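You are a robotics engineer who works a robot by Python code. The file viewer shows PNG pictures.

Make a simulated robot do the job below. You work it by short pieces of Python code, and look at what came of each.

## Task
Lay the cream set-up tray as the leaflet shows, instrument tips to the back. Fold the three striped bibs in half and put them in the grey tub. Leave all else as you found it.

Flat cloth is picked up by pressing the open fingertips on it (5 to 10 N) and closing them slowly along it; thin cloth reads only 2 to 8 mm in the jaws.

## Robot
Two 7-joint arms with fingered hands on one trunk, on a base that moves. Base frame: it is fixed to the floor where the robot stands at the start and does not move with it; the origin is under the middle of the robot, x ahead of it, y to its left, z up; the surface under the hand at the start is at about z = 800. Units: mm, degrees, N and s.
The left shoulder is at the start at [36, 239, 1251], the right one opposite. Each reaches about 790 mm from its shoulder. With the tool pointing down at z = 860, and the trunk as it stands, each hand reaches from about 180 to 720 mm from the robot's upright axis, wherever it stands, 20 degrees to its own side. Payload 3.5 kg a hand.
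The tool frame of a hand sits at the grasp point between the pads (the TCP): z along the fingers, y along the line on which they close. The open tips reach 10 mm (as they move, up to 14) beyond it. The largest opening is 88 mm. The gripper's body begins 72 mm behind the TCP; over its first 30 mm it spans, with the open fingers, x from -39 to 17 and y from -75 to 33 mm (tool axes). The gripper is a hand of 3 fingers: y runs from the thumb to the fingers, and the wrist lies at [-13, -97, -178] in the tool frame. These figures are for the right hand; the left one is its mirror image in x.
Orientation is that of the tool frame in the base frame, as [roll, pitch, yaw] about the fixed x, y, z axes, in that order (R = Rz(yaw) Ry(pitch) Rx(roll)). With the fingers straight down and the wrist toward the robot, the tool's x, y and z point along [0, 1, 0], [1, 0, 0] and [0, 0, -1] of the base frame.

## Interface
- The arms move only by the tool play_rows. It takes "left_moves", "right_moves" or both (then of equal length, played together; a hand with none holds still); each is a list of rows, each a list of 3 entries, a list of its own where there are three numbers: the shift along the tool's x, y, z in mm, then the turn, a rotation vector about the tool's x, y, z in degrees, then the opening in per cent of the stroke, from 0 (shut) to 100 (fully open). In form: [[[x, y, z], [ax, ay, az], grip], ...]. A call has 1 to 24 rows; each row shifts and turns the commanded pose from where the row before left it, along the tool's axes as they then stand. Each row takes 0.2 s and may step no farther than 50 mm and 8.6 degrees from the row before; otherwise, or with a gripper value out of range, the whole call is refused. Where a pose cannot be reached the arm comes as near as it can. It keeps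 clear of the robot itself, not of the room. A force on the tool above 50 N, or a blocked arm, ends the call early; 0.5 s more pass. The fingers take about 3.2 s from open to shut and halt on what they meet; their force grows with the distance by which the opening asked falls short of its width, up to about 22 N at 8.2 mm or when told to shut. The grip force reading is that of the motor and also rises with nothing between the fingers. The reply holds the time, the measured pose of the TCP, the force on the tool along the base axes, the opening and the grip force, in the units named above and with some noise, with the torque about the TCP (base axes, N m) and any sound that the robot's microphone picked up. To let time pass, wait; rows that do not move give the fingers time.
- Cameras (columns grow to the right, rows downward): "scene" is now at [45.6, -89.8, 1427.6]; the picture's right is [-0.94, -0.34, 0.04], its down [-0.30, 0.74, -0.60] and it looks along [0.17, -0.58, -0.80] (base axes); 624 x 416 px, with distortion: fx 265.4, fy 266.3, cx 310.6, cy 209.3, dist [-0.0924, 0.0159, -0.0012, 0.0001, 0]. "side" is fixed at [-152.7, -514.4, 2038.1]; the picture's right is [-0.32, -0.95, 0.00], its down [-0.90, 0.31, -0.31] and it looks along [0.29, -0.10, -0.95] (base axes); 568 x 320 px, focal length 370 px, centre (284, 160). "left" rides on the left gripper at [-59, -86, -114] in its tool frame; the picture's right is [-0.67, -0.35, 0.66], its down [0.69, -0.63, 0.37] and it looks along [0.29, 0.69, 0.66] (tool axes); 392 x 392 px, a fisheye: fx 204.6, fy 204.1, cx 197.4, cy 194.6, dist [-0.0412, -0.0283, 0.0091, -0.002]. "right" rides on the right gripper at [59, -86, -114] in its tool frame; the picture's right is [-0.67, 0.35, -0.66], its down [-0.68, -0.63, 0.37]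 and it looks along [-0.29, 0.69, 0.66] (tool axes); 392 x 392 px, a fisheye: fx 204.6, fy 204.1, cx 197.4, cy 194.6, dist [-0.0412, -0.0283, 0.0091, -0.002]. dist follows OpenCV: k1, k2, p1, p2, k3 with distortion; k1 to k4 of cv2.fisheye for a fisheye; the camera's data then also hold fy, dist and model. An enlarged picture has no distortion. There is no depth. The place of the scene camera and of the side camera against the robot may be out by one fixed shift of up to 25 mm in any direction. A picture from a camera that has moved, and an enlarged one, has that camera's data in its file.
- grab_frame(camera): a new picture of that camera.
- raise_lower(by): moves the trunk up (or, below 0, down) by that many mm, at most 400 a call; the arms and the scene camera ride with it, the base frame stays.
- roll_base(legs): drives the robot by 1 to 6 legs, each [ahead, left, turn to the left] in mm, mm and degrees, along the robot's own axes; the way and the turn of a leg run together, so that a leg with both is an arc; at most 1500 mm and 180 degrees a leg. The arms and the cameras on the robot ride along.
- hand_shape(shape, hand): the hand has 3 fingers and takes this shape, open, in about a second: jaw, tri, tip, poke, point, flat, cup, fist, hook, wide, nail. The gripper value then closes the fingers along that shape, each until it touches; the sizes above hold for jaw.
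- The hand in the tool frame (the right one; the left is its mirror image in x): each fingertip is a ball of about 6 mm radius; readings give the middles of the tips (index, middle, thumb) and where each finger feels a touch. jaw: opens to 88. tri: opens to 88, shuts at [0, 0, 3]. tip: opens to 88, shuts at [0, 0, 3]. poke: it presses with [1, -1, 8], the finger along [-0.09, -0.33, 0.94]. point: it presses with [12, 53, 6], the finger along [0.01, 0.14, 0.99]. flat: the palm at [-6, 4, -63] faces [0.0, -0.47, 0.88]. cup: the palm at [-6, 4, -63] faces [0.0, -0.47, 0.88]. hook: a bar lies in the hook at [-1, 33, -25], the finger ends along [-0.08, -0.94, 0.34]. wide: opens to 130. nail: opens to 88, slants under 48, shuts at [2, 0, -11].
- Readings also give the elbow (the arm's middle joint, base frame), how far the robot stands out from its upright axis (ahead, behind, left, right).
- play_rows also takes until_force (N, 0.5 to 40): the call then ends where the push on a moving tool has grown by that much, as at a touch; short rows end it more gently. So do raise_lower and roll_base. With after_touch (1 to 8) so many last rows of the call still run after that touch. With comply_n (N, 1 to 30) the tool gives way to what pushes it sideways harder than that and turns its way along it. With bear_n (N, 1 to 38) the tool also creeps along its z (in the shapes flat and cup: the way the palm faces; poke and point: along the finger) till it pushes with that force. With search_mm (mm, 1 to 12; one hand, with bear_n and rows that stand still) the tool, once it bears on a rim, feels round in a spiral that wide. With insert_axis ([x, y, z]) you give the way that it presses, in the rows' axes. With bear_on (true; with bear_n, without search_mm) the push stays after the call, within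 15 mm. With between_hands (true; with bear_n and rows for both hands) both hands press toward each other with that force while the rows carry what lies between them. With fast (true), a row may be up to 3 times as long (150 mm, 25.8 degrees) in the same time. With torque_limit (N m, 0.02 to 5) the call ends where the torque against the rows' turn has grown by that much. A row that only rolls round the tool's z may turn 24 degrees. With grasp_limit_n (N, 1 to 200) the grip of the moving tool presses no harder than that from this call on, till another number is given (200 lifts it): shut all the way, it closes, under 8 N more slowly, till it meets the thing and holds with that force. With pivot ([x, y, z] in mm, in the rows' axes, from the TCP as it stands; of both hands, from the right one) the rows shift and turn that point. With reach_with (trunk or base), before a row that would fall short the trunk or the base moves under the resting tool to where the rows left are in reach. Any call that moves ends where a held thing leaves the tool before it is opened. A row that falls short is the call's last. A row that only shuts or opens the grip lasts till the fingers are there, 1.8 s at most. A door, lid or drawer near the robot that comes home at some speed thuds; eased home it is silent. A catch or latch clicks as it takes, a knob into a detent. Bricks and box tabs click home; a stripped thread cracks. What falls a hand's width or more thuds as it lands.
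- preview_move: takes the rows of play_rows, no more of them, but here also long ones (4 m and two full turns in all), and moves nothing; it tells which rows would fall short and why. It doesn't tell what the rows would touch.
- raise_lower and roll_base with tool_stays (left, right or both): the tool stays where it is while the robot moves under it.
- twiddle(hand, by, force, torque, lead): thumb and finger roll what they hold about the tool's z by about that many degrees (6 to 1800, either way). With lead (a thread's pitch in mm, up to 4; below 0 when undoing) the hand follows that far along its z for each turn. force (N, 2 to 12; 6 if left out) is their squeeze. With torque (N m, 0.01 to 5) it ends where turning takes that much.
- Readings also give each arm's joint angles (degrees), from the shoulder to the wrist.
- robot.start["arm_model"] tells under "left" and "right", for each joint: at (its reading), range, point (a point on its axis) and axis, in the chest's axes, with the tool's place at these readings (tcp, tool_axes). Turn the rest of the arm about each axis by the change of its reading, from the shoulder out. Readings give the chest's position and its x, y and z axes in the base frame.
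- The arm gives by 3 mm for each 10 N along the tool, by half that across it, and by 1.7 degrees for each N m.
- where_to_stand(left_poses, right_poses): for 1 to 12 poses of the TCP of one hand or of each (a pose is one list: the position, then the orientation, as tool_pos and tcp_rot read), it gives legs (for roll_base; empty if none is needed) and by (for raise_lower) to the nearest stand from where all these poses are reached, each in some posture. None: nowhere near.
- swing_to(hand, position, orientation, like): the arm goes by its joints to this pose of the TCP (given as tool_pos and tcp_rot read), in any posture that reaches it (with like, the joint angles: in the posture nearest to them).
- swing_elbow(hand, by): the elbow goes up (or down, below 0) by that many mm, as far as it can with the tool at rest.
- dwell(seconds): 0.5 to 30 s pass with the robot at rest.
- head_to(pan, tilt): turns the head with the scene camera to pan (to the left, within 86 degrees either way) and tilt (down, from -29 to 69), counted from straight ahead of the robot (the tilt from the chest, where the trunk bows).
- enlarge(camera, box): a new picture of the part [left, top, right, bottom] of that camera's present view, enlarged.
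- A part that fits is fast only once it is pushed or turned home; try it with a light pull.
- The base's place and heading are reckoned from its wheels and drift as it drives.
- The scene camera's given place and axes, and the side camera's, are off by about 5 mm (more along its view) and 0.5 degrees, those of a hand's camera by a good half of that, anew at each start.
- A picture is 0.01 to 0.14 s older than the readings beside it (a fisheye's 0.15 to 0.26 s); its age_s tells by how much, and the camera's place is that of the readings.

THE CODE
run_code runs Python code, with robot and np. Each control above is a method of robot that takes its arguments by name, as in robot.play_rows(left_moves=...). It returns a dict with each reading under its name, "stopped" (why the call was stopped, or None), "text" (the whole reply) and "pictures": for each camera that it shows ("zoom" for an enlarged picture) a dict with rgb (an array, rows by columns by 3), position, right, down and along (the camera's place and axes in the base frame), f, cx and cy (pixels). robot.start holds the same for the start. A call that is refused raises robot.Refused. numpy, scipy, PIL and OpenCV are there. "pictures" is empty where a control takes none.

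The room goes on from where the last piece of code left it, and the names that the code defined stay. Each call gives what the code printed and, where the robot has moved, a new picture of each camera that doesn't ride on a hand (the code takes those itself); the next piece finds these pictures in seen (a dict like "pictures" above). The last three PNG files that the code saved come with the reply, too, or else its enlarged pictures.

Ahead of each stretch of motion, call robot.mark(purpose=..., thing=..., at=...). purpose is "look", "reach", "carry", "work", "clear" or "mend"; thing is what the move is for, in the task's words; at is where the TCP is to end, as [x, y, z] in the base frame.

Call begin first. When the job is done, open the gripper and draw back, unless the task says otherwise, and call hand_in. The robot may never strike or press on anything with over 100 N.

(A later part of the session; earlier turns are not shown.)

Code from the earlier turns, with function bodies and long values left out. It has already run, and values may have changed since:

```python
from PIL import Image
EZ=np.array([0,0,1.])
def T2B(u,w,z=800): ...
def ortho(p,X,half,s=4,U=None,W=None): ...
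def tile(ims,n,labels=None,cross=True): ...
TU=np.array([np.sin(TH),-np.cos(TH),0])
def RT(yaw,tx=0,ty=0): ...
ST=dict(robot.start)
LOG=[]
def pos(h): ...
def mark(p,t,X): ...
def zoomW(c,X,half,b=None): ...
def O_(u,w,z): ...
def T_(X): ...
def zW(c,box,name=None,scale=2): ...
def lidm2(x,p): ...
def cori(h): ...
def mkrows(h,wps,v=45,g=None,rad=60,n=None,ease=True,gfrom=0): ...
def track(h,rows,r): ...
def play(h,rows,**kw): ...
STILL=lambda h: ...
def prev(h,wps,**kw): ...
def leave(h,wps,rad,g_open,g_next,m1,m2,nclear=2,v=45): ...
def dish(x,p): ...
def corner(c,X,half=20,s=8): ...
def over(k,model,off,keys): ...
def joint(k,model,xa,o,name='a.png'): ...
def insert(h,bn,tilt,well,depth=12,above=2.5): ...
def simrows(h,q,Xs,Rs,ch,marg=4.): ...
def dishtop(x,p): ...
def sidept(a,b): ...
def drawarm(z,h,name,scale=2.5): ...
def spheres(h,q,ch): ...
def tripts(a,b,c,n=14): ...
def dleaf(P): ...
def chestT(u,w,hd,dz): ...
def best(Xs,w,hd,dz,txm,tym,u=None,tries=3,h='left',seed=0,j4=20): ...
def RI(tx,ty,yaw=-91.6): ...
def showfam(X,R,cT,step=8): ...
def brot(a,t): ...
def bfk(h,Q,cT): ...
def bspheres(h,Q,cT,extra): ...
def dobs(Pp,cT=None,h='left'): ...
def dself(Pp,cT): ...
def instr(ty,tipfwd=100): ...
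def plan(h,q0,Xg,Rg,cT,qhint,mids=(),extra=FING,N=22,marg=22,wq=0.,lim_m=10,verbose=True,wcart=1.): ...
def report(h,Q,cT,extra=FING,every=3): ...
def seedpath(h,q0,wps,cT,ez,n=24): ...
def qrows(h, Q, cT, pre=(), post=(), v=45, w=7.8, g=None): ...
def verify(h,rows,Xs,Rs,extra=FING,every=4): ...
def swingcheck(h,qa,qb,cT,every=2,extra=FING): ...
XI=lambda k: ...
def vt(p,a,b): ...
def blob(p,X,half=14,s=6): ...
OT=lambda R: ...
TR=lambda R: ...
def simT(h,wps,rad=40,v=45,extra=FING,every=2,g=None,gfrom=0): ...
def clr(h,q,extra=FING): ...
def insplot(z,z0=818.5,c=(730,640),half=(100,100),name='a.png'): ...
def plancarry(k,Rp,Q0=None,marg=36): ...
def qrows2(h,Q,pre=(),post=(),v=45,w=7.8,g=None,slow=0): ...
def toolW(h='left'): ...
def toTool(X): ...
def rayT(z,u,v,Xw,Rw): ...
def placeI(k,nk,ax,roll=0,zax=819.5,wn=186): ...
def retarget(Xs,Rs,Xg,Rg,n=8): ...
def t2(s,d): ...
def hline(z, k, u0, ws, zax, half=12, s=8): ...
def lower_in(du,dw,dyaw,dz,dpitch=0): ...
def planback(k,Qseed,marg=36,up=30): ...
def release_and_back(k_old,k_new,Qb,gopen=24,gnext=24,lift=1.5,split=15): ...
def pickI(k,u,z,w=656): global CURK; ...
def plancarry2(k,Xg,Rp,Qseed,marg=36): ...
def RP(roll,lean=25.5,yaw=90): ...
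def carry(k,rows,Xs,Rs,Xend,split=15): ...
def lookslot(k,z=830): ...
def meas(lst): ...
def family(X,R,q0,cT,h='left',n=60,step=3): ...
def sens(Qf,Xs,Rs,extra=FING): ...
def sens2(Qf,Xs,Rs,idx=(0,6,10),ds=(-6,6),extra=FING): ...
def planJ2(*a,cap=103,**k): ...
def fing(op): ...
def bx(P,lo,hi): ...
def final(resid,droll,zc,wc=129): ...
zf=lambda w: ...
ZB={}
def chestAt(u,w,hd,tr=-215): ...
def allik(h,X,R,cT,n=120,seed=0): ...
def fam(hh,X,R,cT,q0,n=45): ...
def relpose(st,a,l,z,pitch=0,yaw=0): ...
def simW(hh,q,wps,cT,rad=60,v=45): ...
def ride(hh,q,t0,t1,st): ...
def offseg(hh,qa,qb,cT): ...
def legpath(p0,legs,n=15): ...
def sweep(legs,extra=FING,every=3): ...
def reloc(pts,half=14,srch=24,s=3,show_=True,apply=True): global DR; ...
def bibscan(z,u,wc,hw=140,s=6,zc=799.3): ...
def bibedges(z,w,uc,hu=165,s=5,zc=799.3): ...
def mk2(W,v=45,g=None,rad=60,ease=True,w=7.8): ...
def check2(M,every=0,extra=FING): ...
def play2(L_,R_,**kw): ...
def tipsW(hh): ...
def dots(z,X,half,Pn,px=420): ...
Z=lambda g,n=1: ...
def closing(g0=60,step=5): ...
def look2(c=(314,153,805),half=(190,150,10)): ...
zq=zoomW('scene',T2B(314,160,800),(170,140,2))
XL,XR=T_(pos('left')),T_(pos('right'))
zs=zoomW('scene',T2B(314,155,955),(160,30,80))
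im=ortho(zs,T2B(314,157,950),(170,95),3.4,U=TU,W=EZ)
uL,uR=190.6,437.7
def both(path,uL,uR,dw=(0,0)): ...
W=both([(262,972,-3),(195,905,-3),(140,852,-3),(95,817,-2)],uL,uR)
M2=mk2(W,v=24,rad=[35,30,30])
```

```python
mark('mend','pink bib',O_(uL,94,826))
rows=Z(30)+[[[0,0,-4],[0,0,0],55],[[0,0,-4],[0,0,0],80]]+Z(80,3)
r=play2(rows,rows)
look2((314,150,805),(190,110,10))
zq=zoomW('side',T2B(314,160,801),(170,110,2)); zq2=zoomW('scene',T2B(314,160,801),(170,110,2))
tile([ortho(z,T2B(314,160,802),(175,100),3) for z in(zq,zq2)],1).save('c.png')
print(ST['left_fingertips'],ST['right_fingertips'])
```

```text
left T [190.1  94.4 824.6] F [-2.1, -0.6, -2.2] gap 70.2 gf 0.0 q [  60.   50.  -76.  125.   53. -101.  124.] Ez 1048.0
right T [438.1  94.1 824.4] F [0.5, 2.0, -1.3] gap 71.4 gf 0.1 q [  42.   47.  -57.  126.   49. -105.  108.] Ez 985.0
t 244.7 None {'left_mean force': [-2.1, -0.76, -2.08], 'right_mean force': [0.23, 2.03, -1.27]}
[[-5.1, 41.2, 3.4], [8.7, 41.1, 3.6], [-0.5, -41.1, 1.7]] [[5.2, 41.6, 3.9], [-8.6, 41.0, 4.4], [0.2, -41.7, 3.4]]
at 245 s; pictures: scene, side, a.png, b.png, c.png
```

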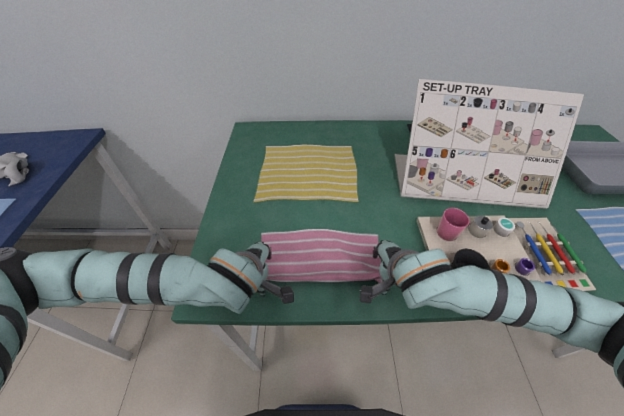

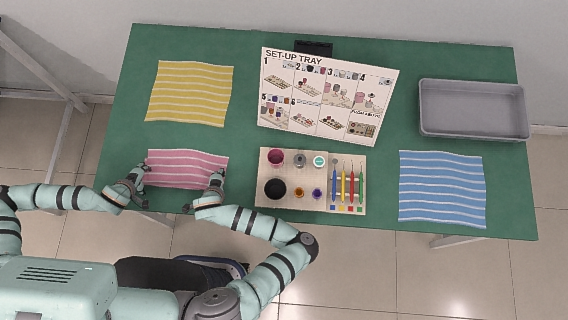

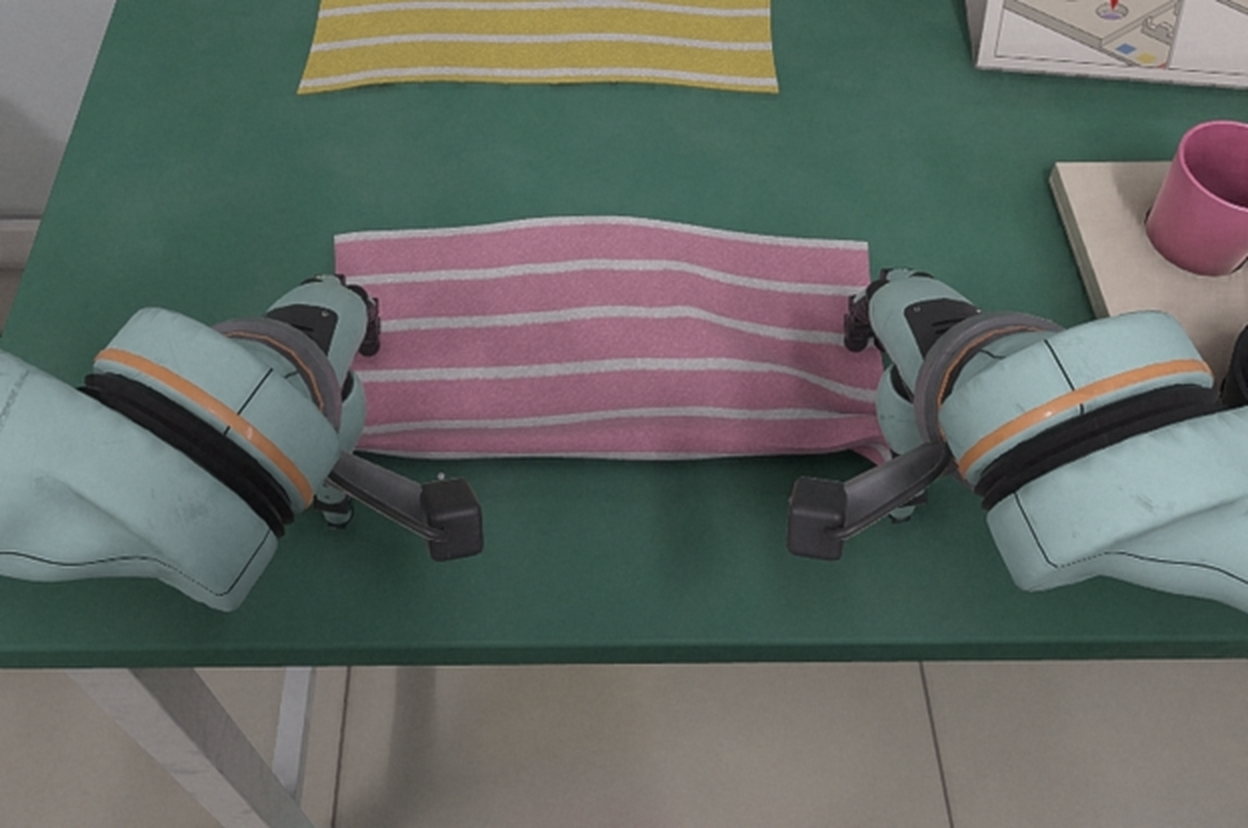

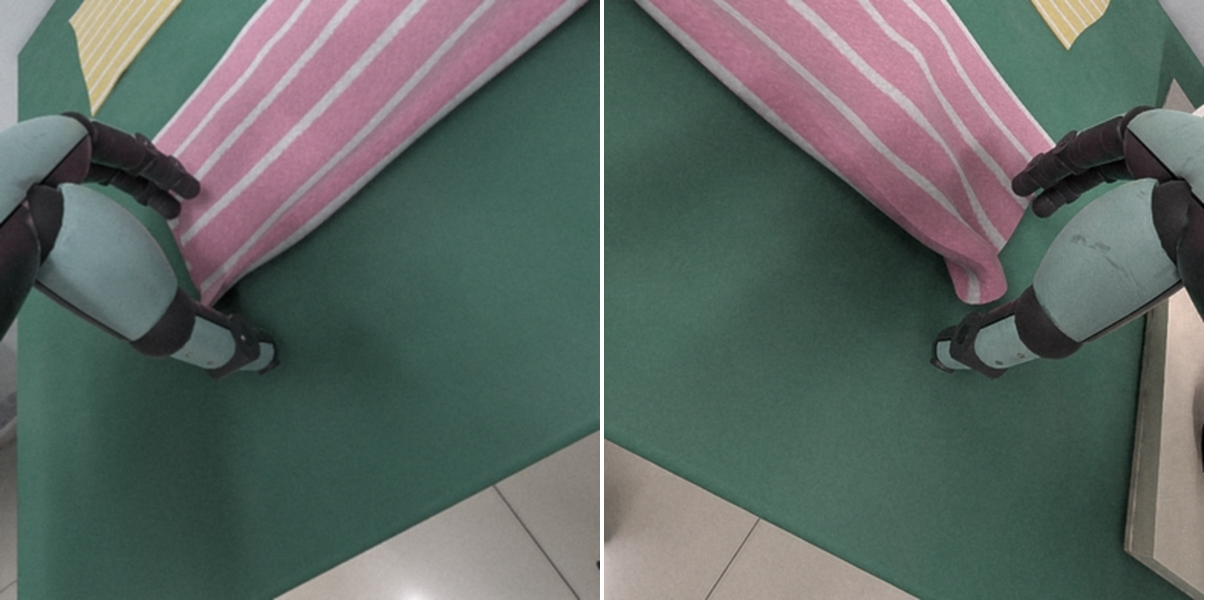

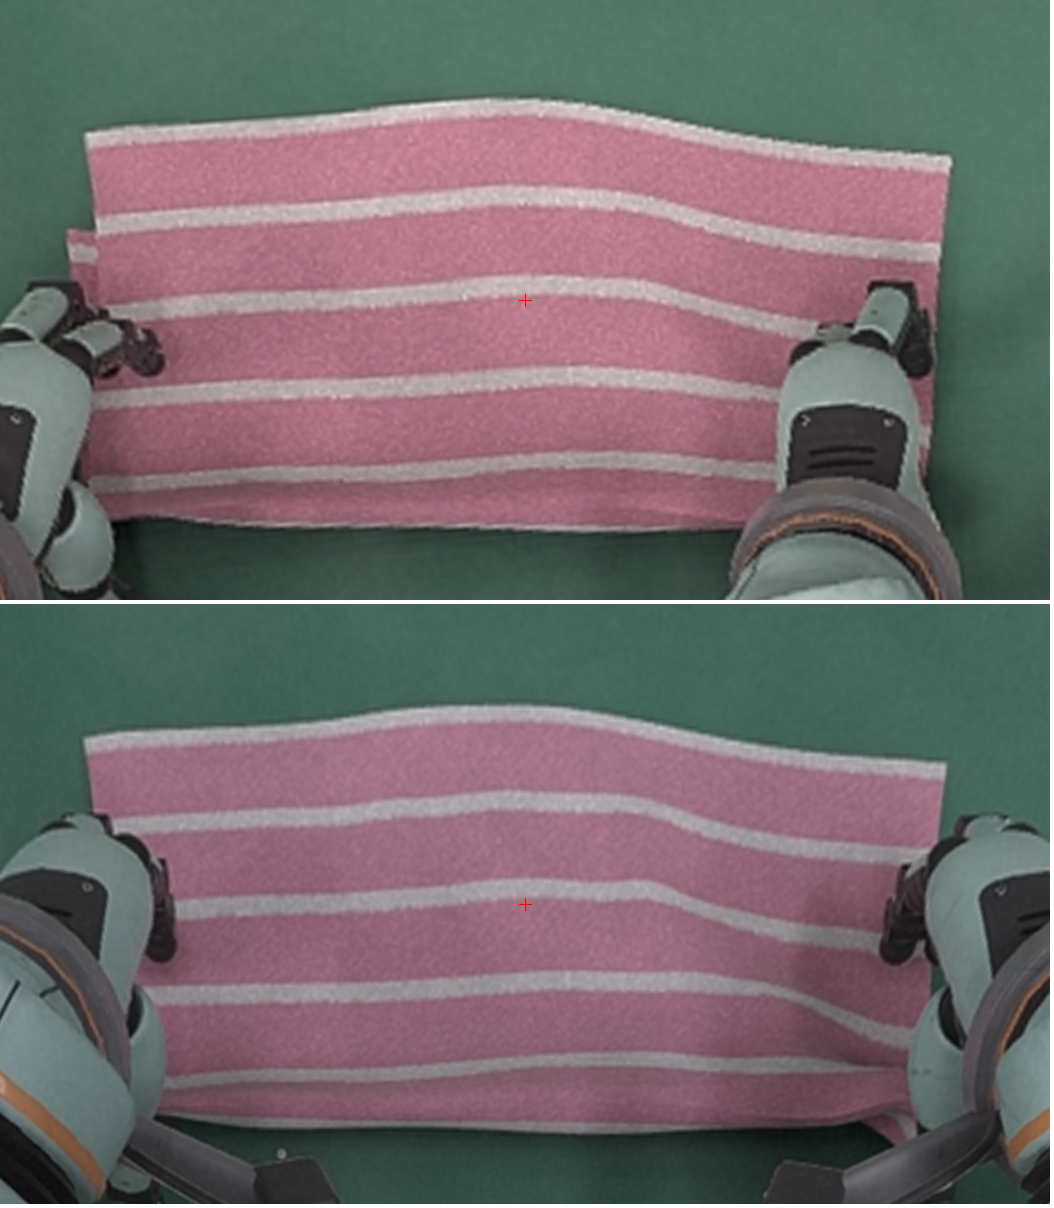

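```python
uL,uR=193,430
W=both([(96,818,-1)],uL,uR)
M2=mk2(W,v=4,g=40,ease=False); print(len(M2['left'][0]))
mark('mend','pink bib',O_(uL,76,812))
r=play2(M2['left'][0]+Z(40,3),M2['right'][0]+Z(40,3))
r=play2(Z(40,4),Z(40,4),bear_n=5)
print(tipsW('left').round(1),tipsW('right').round(1))
if min(ST['left_force'][2],ST['right_force'][2])>2:
    wipe=[[[0,-4,0],[0,0,0],40] for _ in range(5)]+Z(40)
    r=play2(wipe,wipe,bear_n=5)
look2((314,150,805),(190,110,10))
def sidepic(c=(314,150),half=(175,100)):
    zq=zoomW('side',T2B(*c,801),(half[0],half[1]+10,2)); zq2=zoomW('scene',T2B(*c,801),(half[0],half[1]+10,2))
    tile([ortho(z,T2B(*c,802),half,3) for z in(zq,zq2)],1).save('c.png')
sidepic((314,160))
```

```text
3
left T [193.2  96.1 818.5] F [-1.7, -0.9, -0.4] gap 34.1 gf 0.2 q [  60.   49.  -77.  124.   53. -100.  124.] Ez 1047.0
right T [429.1  96.1 818.7] F [-1.0, 0.5, -0.6] gap 34.2 gf 0.0 q [  44.   45.  -58.  124.   50. -105.  109.] Ez 984.0
t 246.4 None {'left_mean force': [-1.79, -0.72, -0.37], 'right_mean force': [-0.86, 0.36, -0.39]}
left T [192.8  96.4 812.1] F [-1.5, -0.7, 1.0] gap 34.6 gf 0.0 q [ 60.  49. -78. 123.  51. -99. 123.] Ez 1044.0
right T [429.4  95.9 812.6] F [-0.3, 1.7, 0.0] gap 34.4 gf 0.0 q [  43.   45.  -59.  123.   49. -104.  108.] Ez 981.0
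t 247.7 None {'left_mean force': [-1.14, -0.65, 0.55], 'right_mean force': [-0.44, 1.2, 0.25]}
[[197.8 119.1 809.3]
 [183.7 120.6 809.2]
 [192.7  72.8 810.7]] [[423.9 118.1 809.9]
 [438.8 119.5 809.5]
 [429.2  71.6 810.1]]
at 248 s; pictures: scene, side, a.png, b.png, c.png
```

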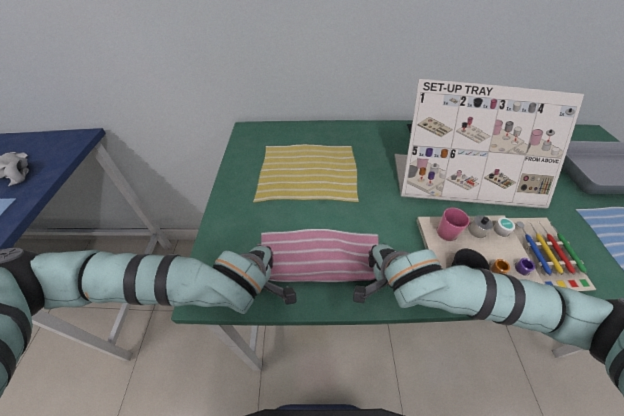

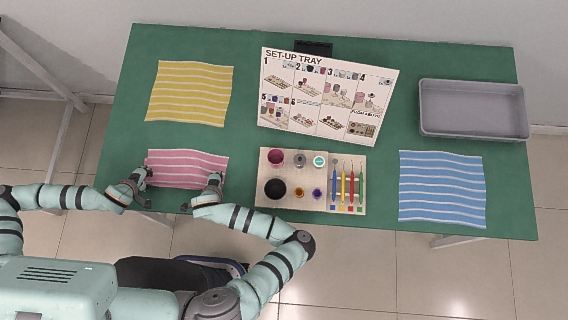

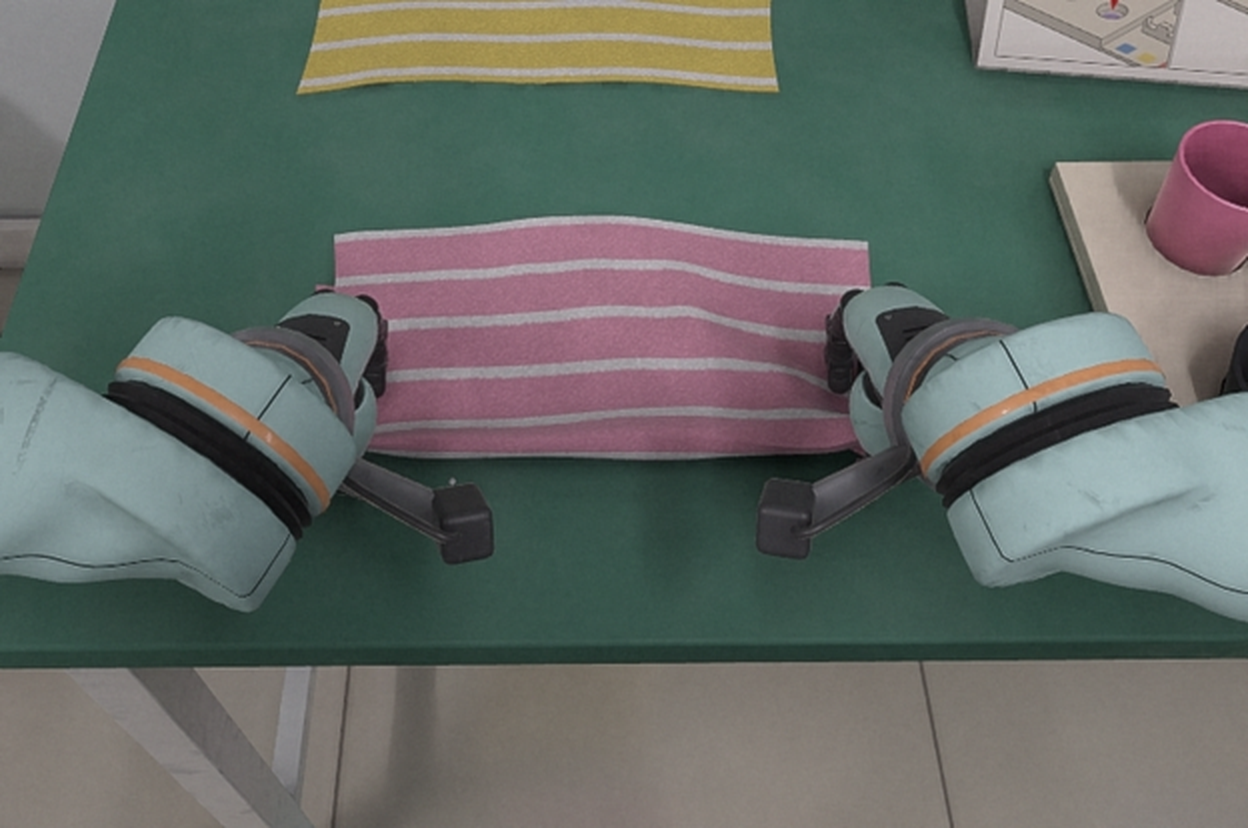

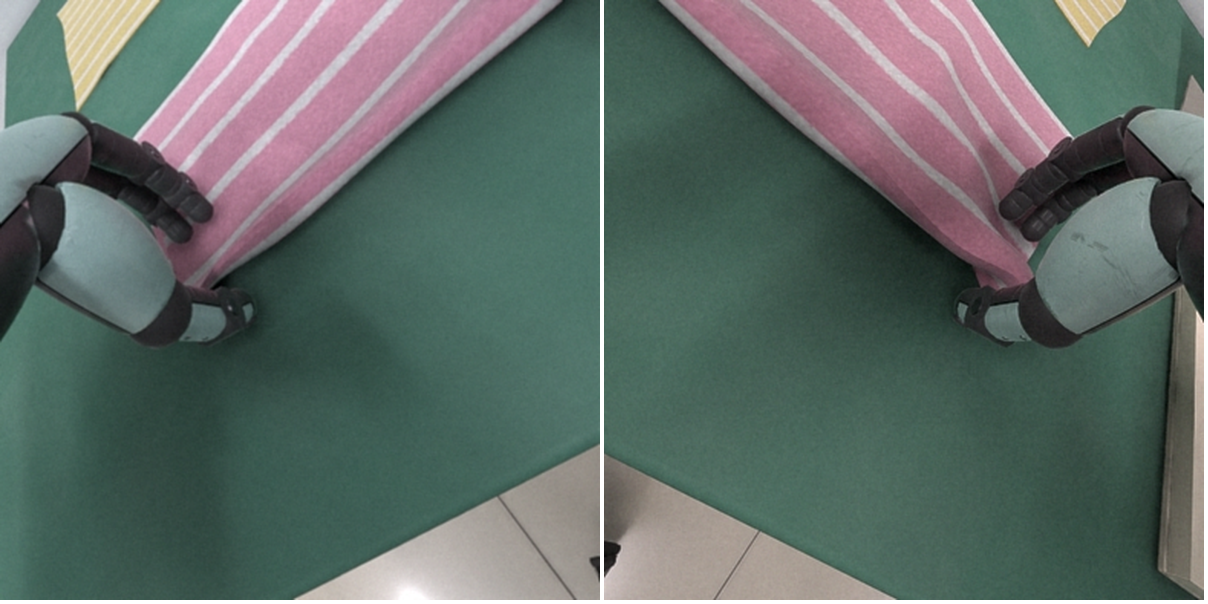

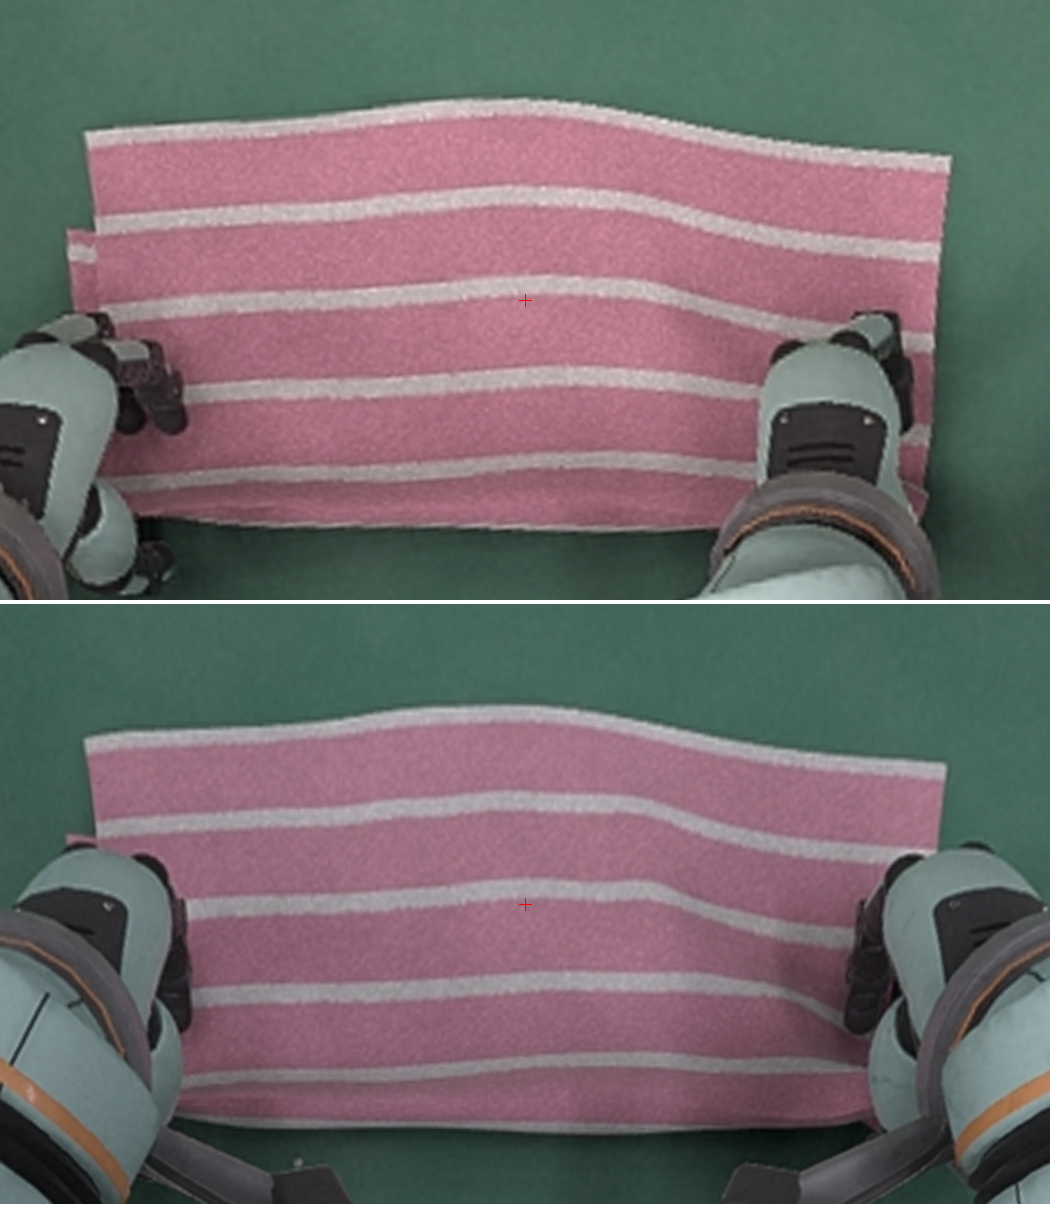

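```python
pre=[[[0,0,1.2],[2,0,0],40]]+Z(40,3)
wipe=[[[0,-4,0],[0,0,0],40] for _ in range(5)]+Z(40)
r=play2(pre+wipe,pre+wipe,bear_n=5)
print(tipsW('left').round(1),tipsW('right').round(1),r.get('left_touch'),r.get('right_touch'))
look2((314,150,805),(190,110,10)); sidepic((314,160))
```

```text
left T [193.5  76.8 811.1] F [2.5, -2.2, 5.5] gap 35.5 gf 0.1 q [  59.   49.  -78.  126.   53. -102.  125.] Ez 1040.0
right T [429.6  76.5 810.4] F [1.8, -0.1, 4.1] gap 35.0 gf 0.2 q [  41.   45.  -59.  126.   50. -107.  110.] Ez 977.0
t 250.2 None {}
[[198.8 100.6 807.4]
 [185.1 100.6 807.2]
 [193.4  53.2 810.4]] [[424.   98.6 807.1]
 [438.9  99.9 806.7]
 [429.4  52.1 808.5]] None None
at 250 s; pictures: scene, side, a.png, b.png, c.png
```

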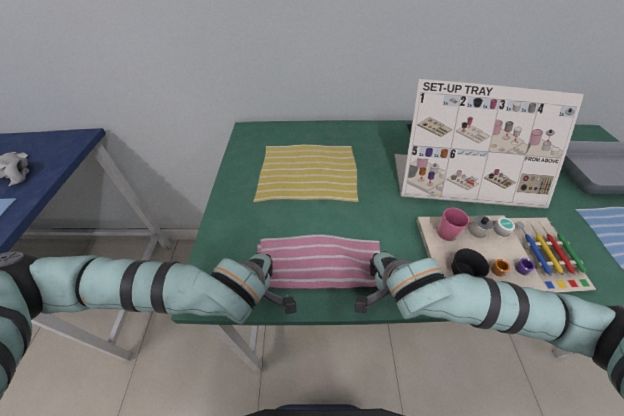

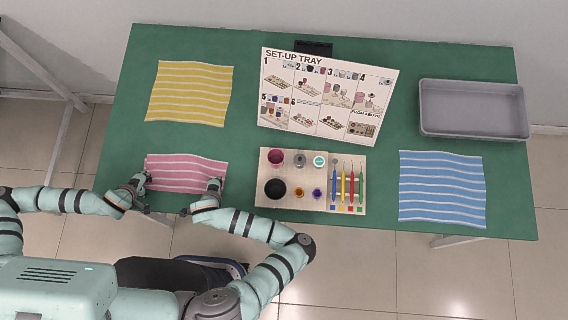

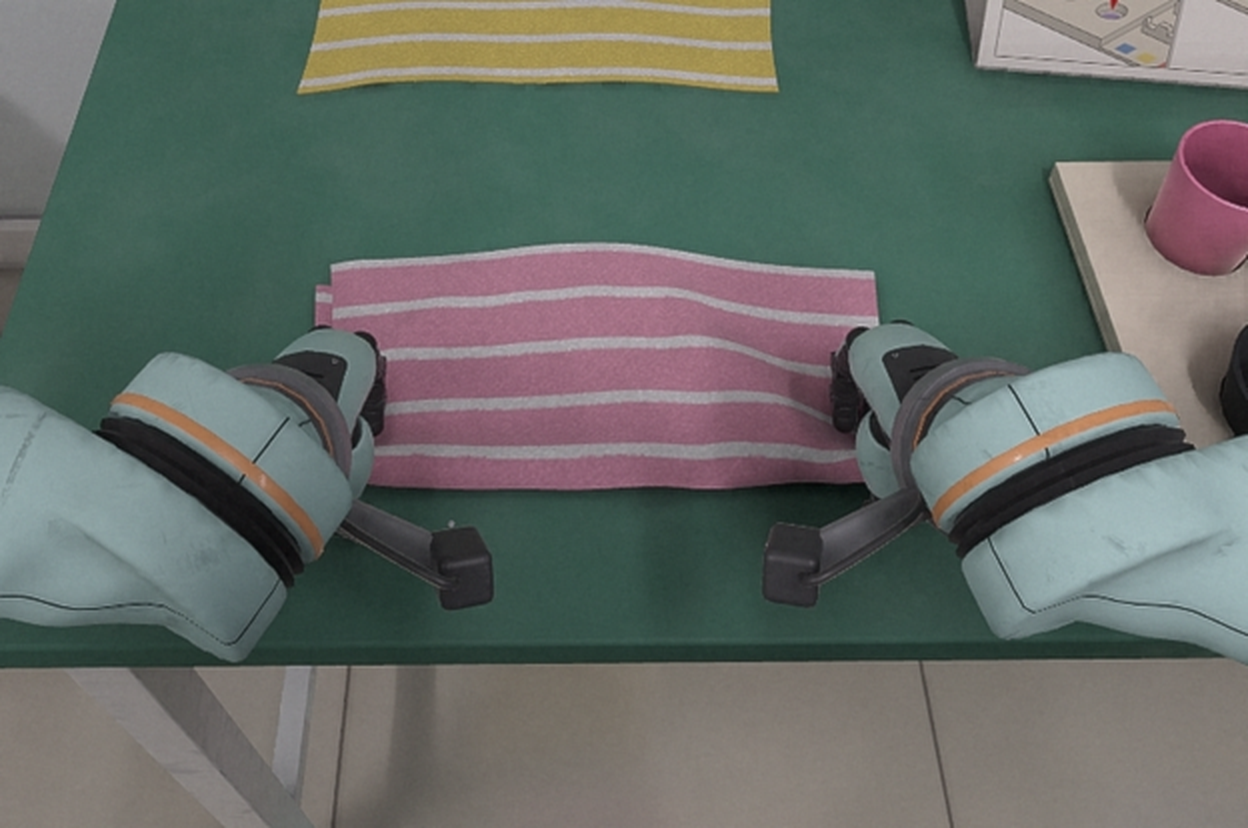

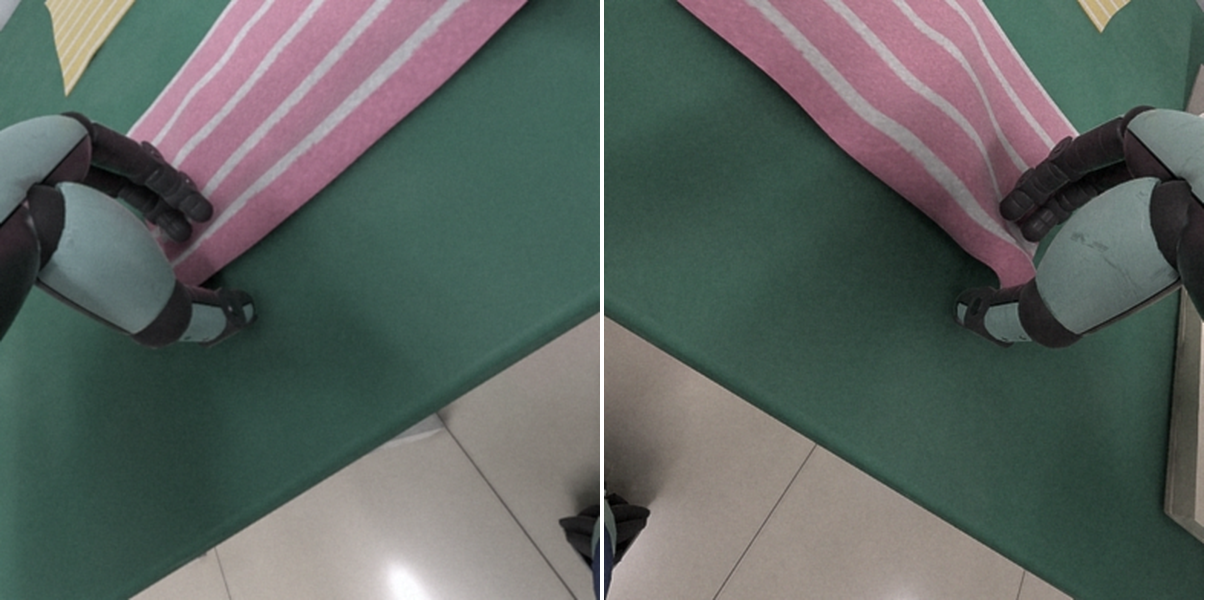

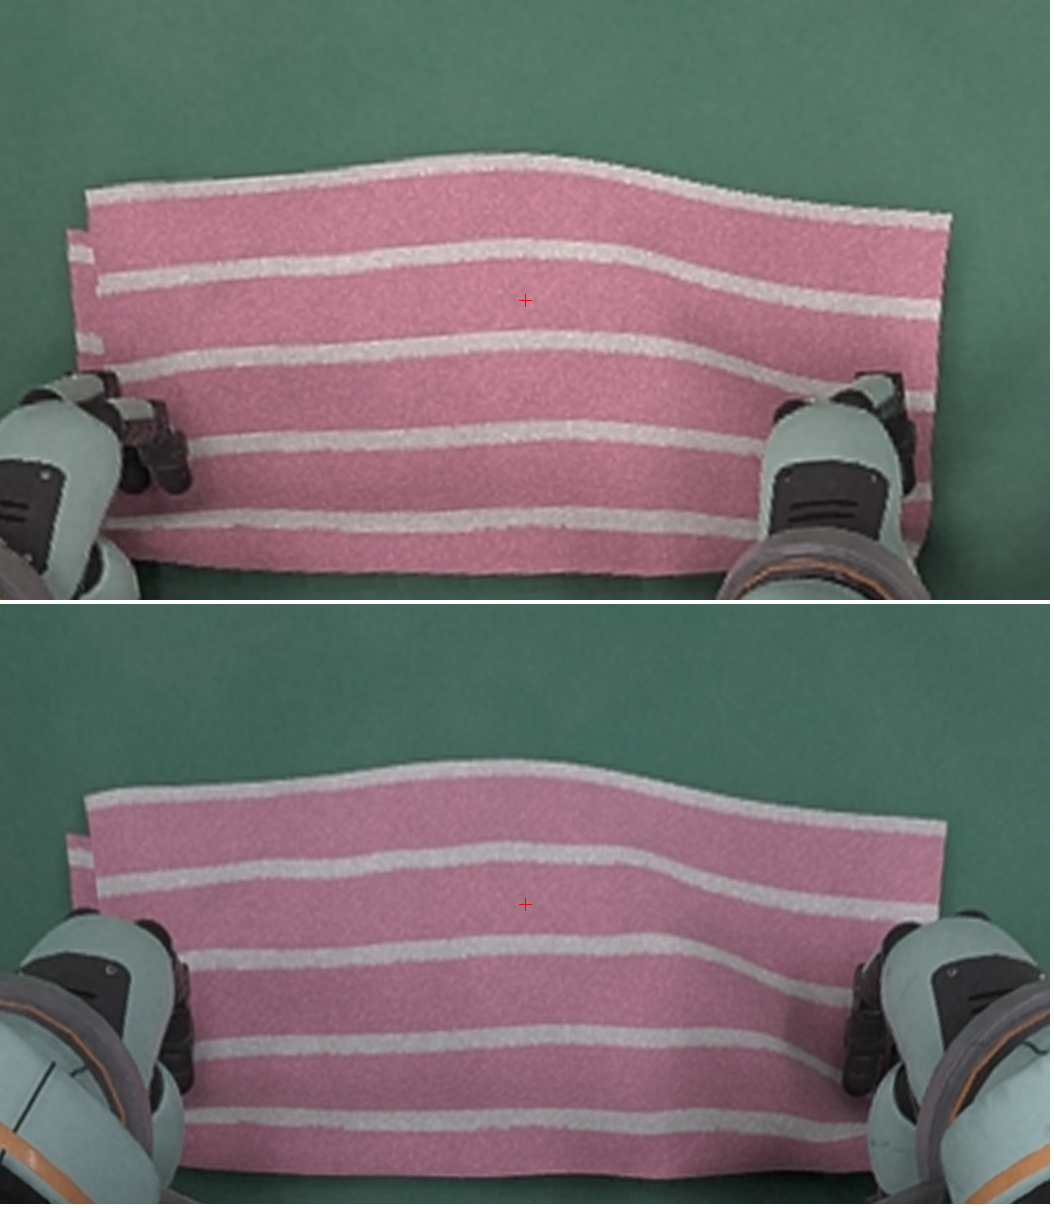

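```python
mark('mend','pink bib',O_(uL,77,810))
rows=[[[0,0,0],[-2,0,0],40]]+closing(40)
r=play2(rows,rows,bear_n=6,grasp_limit_n=15)
print(tipsW('left').round(1),tipsW('right').round(1))
look2((314,140,805),(190,110,10)); sidepic((314,140))
```

```text
left T [193.3  76.5 809.6] F [0.9, 1.2, 7.3] gap 6.1 gf 14.9 q [  58.   49.  -78.  126.   50. -102.  126.] Ez 1036.0
right T [430.   76.6 809.2] F [1.7, -0.1, 6.4] gap 7.8 gf 14.7 q [  41.   45.  -59.  126.   47. -106.  110.] Ez 974.0
t 254.4 None {'left_mean force': [0.43, -0.39, 5.64], 'right_mean force': [1.41, -0.54, 5.31]}
[[198.9  83.3 808.1]
 [185.2  84.5 808. ]
 [193.9  70.4 808.3]] [[425.7  84.3 807. ]
 [439.   85.4 807.1]
 [429.6  72.8 807.6]]
at 255 s; pictures: scene, side, a.png, b.png, c.png
```

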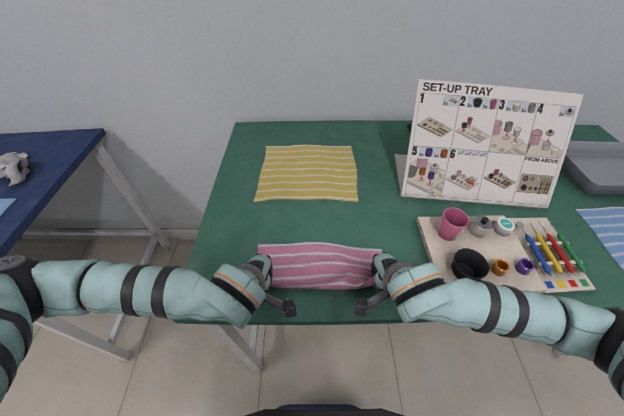

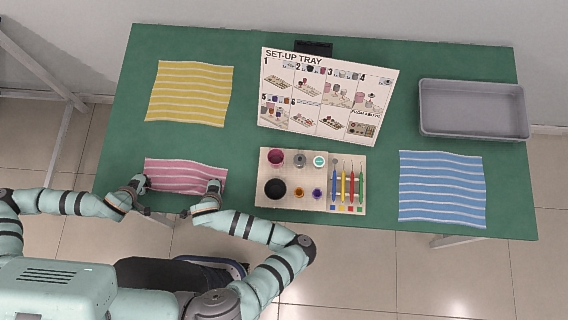

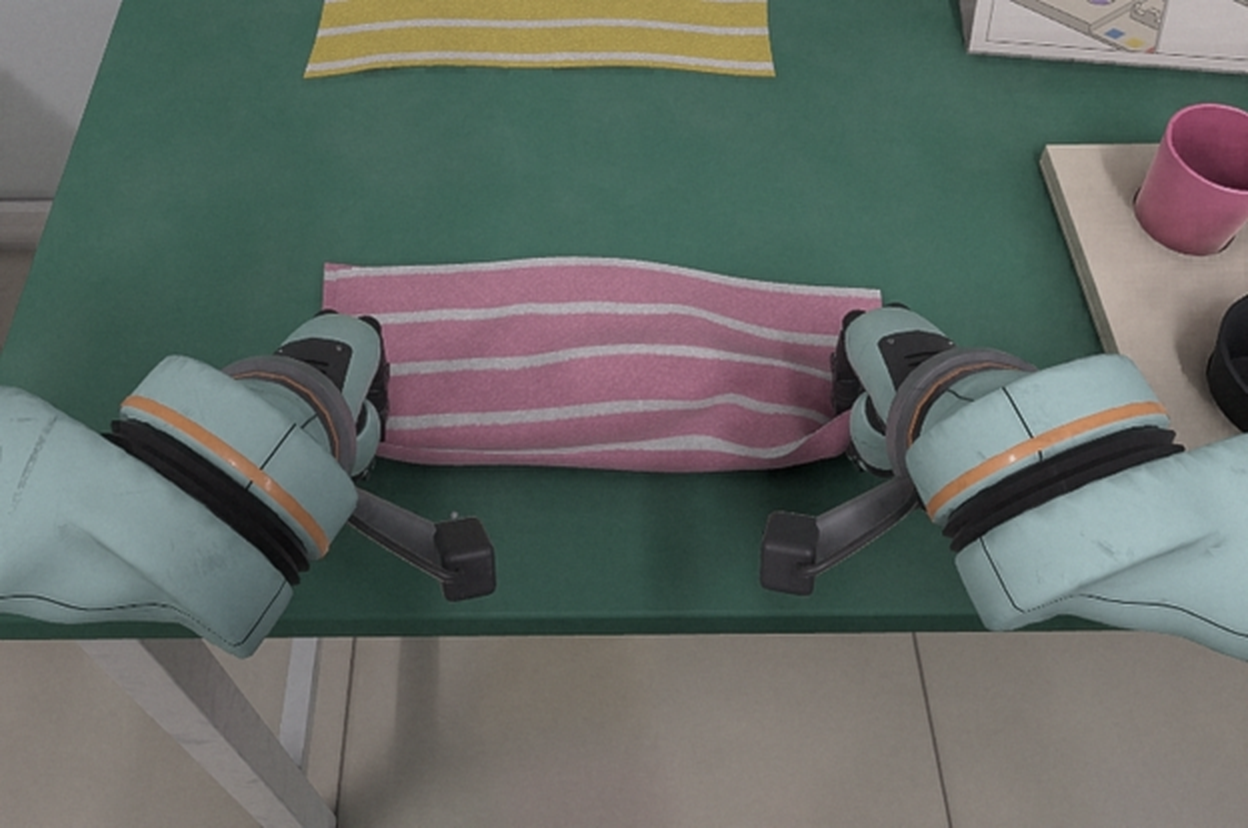

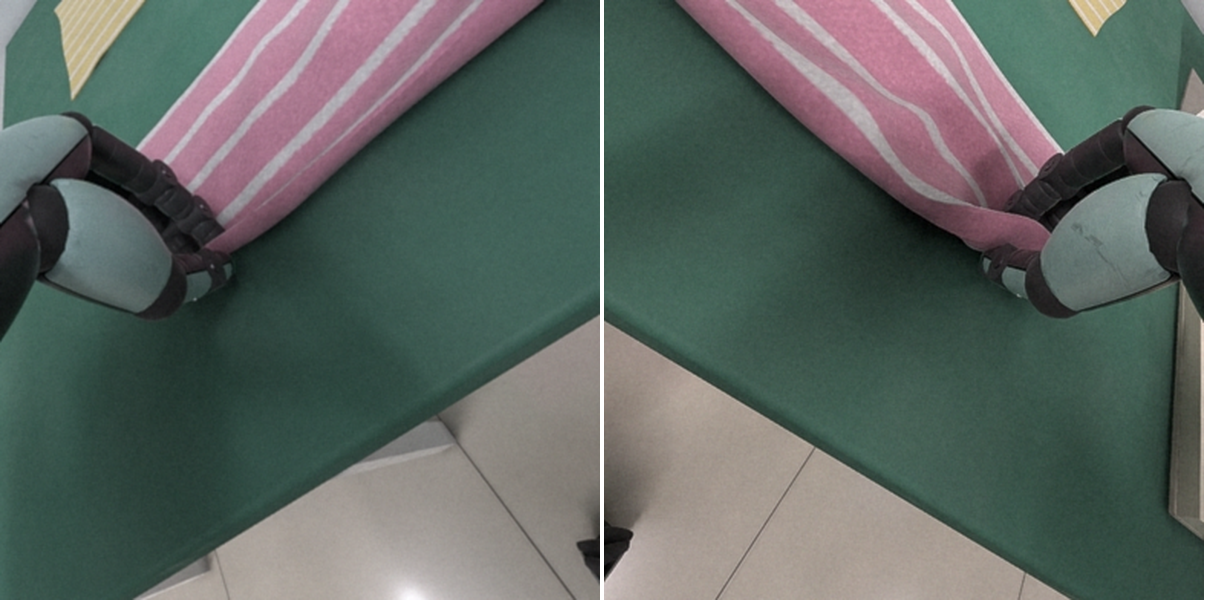

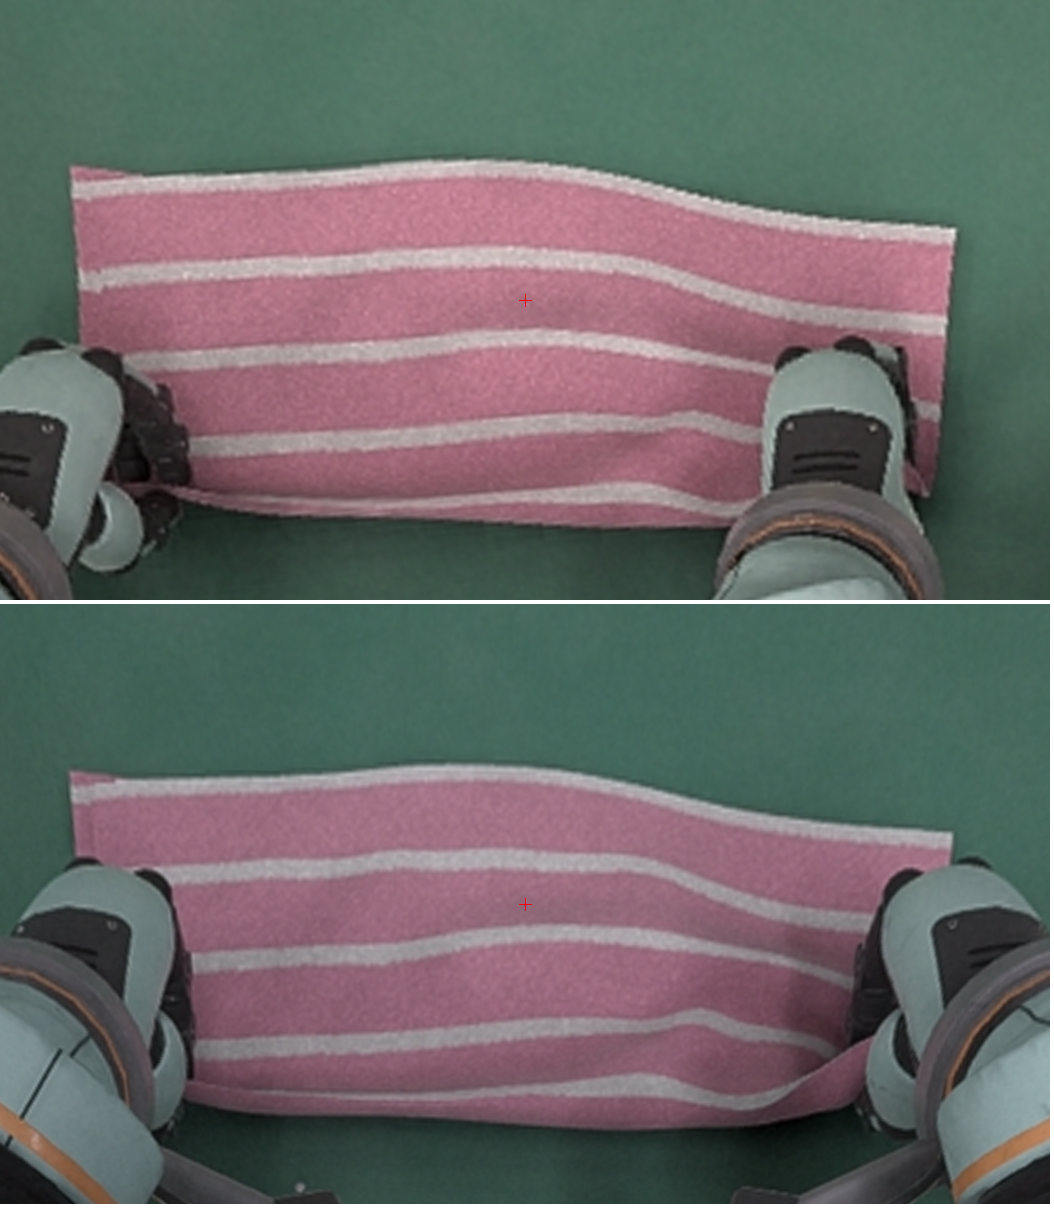

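```python
uL,uR=T_(pos('left'))[0],T_(pos('right'))[0]
W={'left':[((uL,80,835),RT(0,-1)),((uL-3,150,1015),RT(0,-3))],'right':[((uR,80,835),RT(0,-1)),((uR+3,150,1015),RT(0,-3))]}
M2=mk2(W,v=30,rad=15)
if check2(M2):
    mark('carry','pink bib',O_(*W['left'][-1][0]))
    r=play2(M2['left'][0]+Z(0),M2['right'][0]+Z(0))
    look2((314,150,960),(190,100,80))
    zs=zoomW('scene',T2B(314,150,955),(160,30,80)); Image.fromarray(ortho(zs,T2B(314,152,950),(170,95),3.4,U=TU,W=EZ)).save('c.png')
```

```text
left 9 rows, end [  82.   57.  -61.  124.   88. -110.  118.] elbow z min 1040
  min clearance 9 (knot 0, sphere 22), arm 151, self 155, joint margin 15, TCP way 205
right 9 rows, end [  66.   49.  -42.  124.   89. -125.  113.] elbow z min 980
  min clearance 9 (knot 0, sphere 22), arm 135, self 155, joint margin 15, TCP way 206
preview in reach
left T [ 189.7  149.9 1012.2] F [-0.9, -0.7, -0.8] gap 4.5 gf 14.7 q [  82.   58.  -62.  125.   88. -109.  118.] Ez 1164.0
right T [ 432.   149.5 1012.9] F [-0.3, 0.2, -1.1] gap 7.4 gf 15.0 q [  67.   50.  -43.  125.   89. -125.  115.] Ez 1090.0
t 256.7 None {}
at 259 s; pictures: scene, side, a.png, b.png, c.png
```

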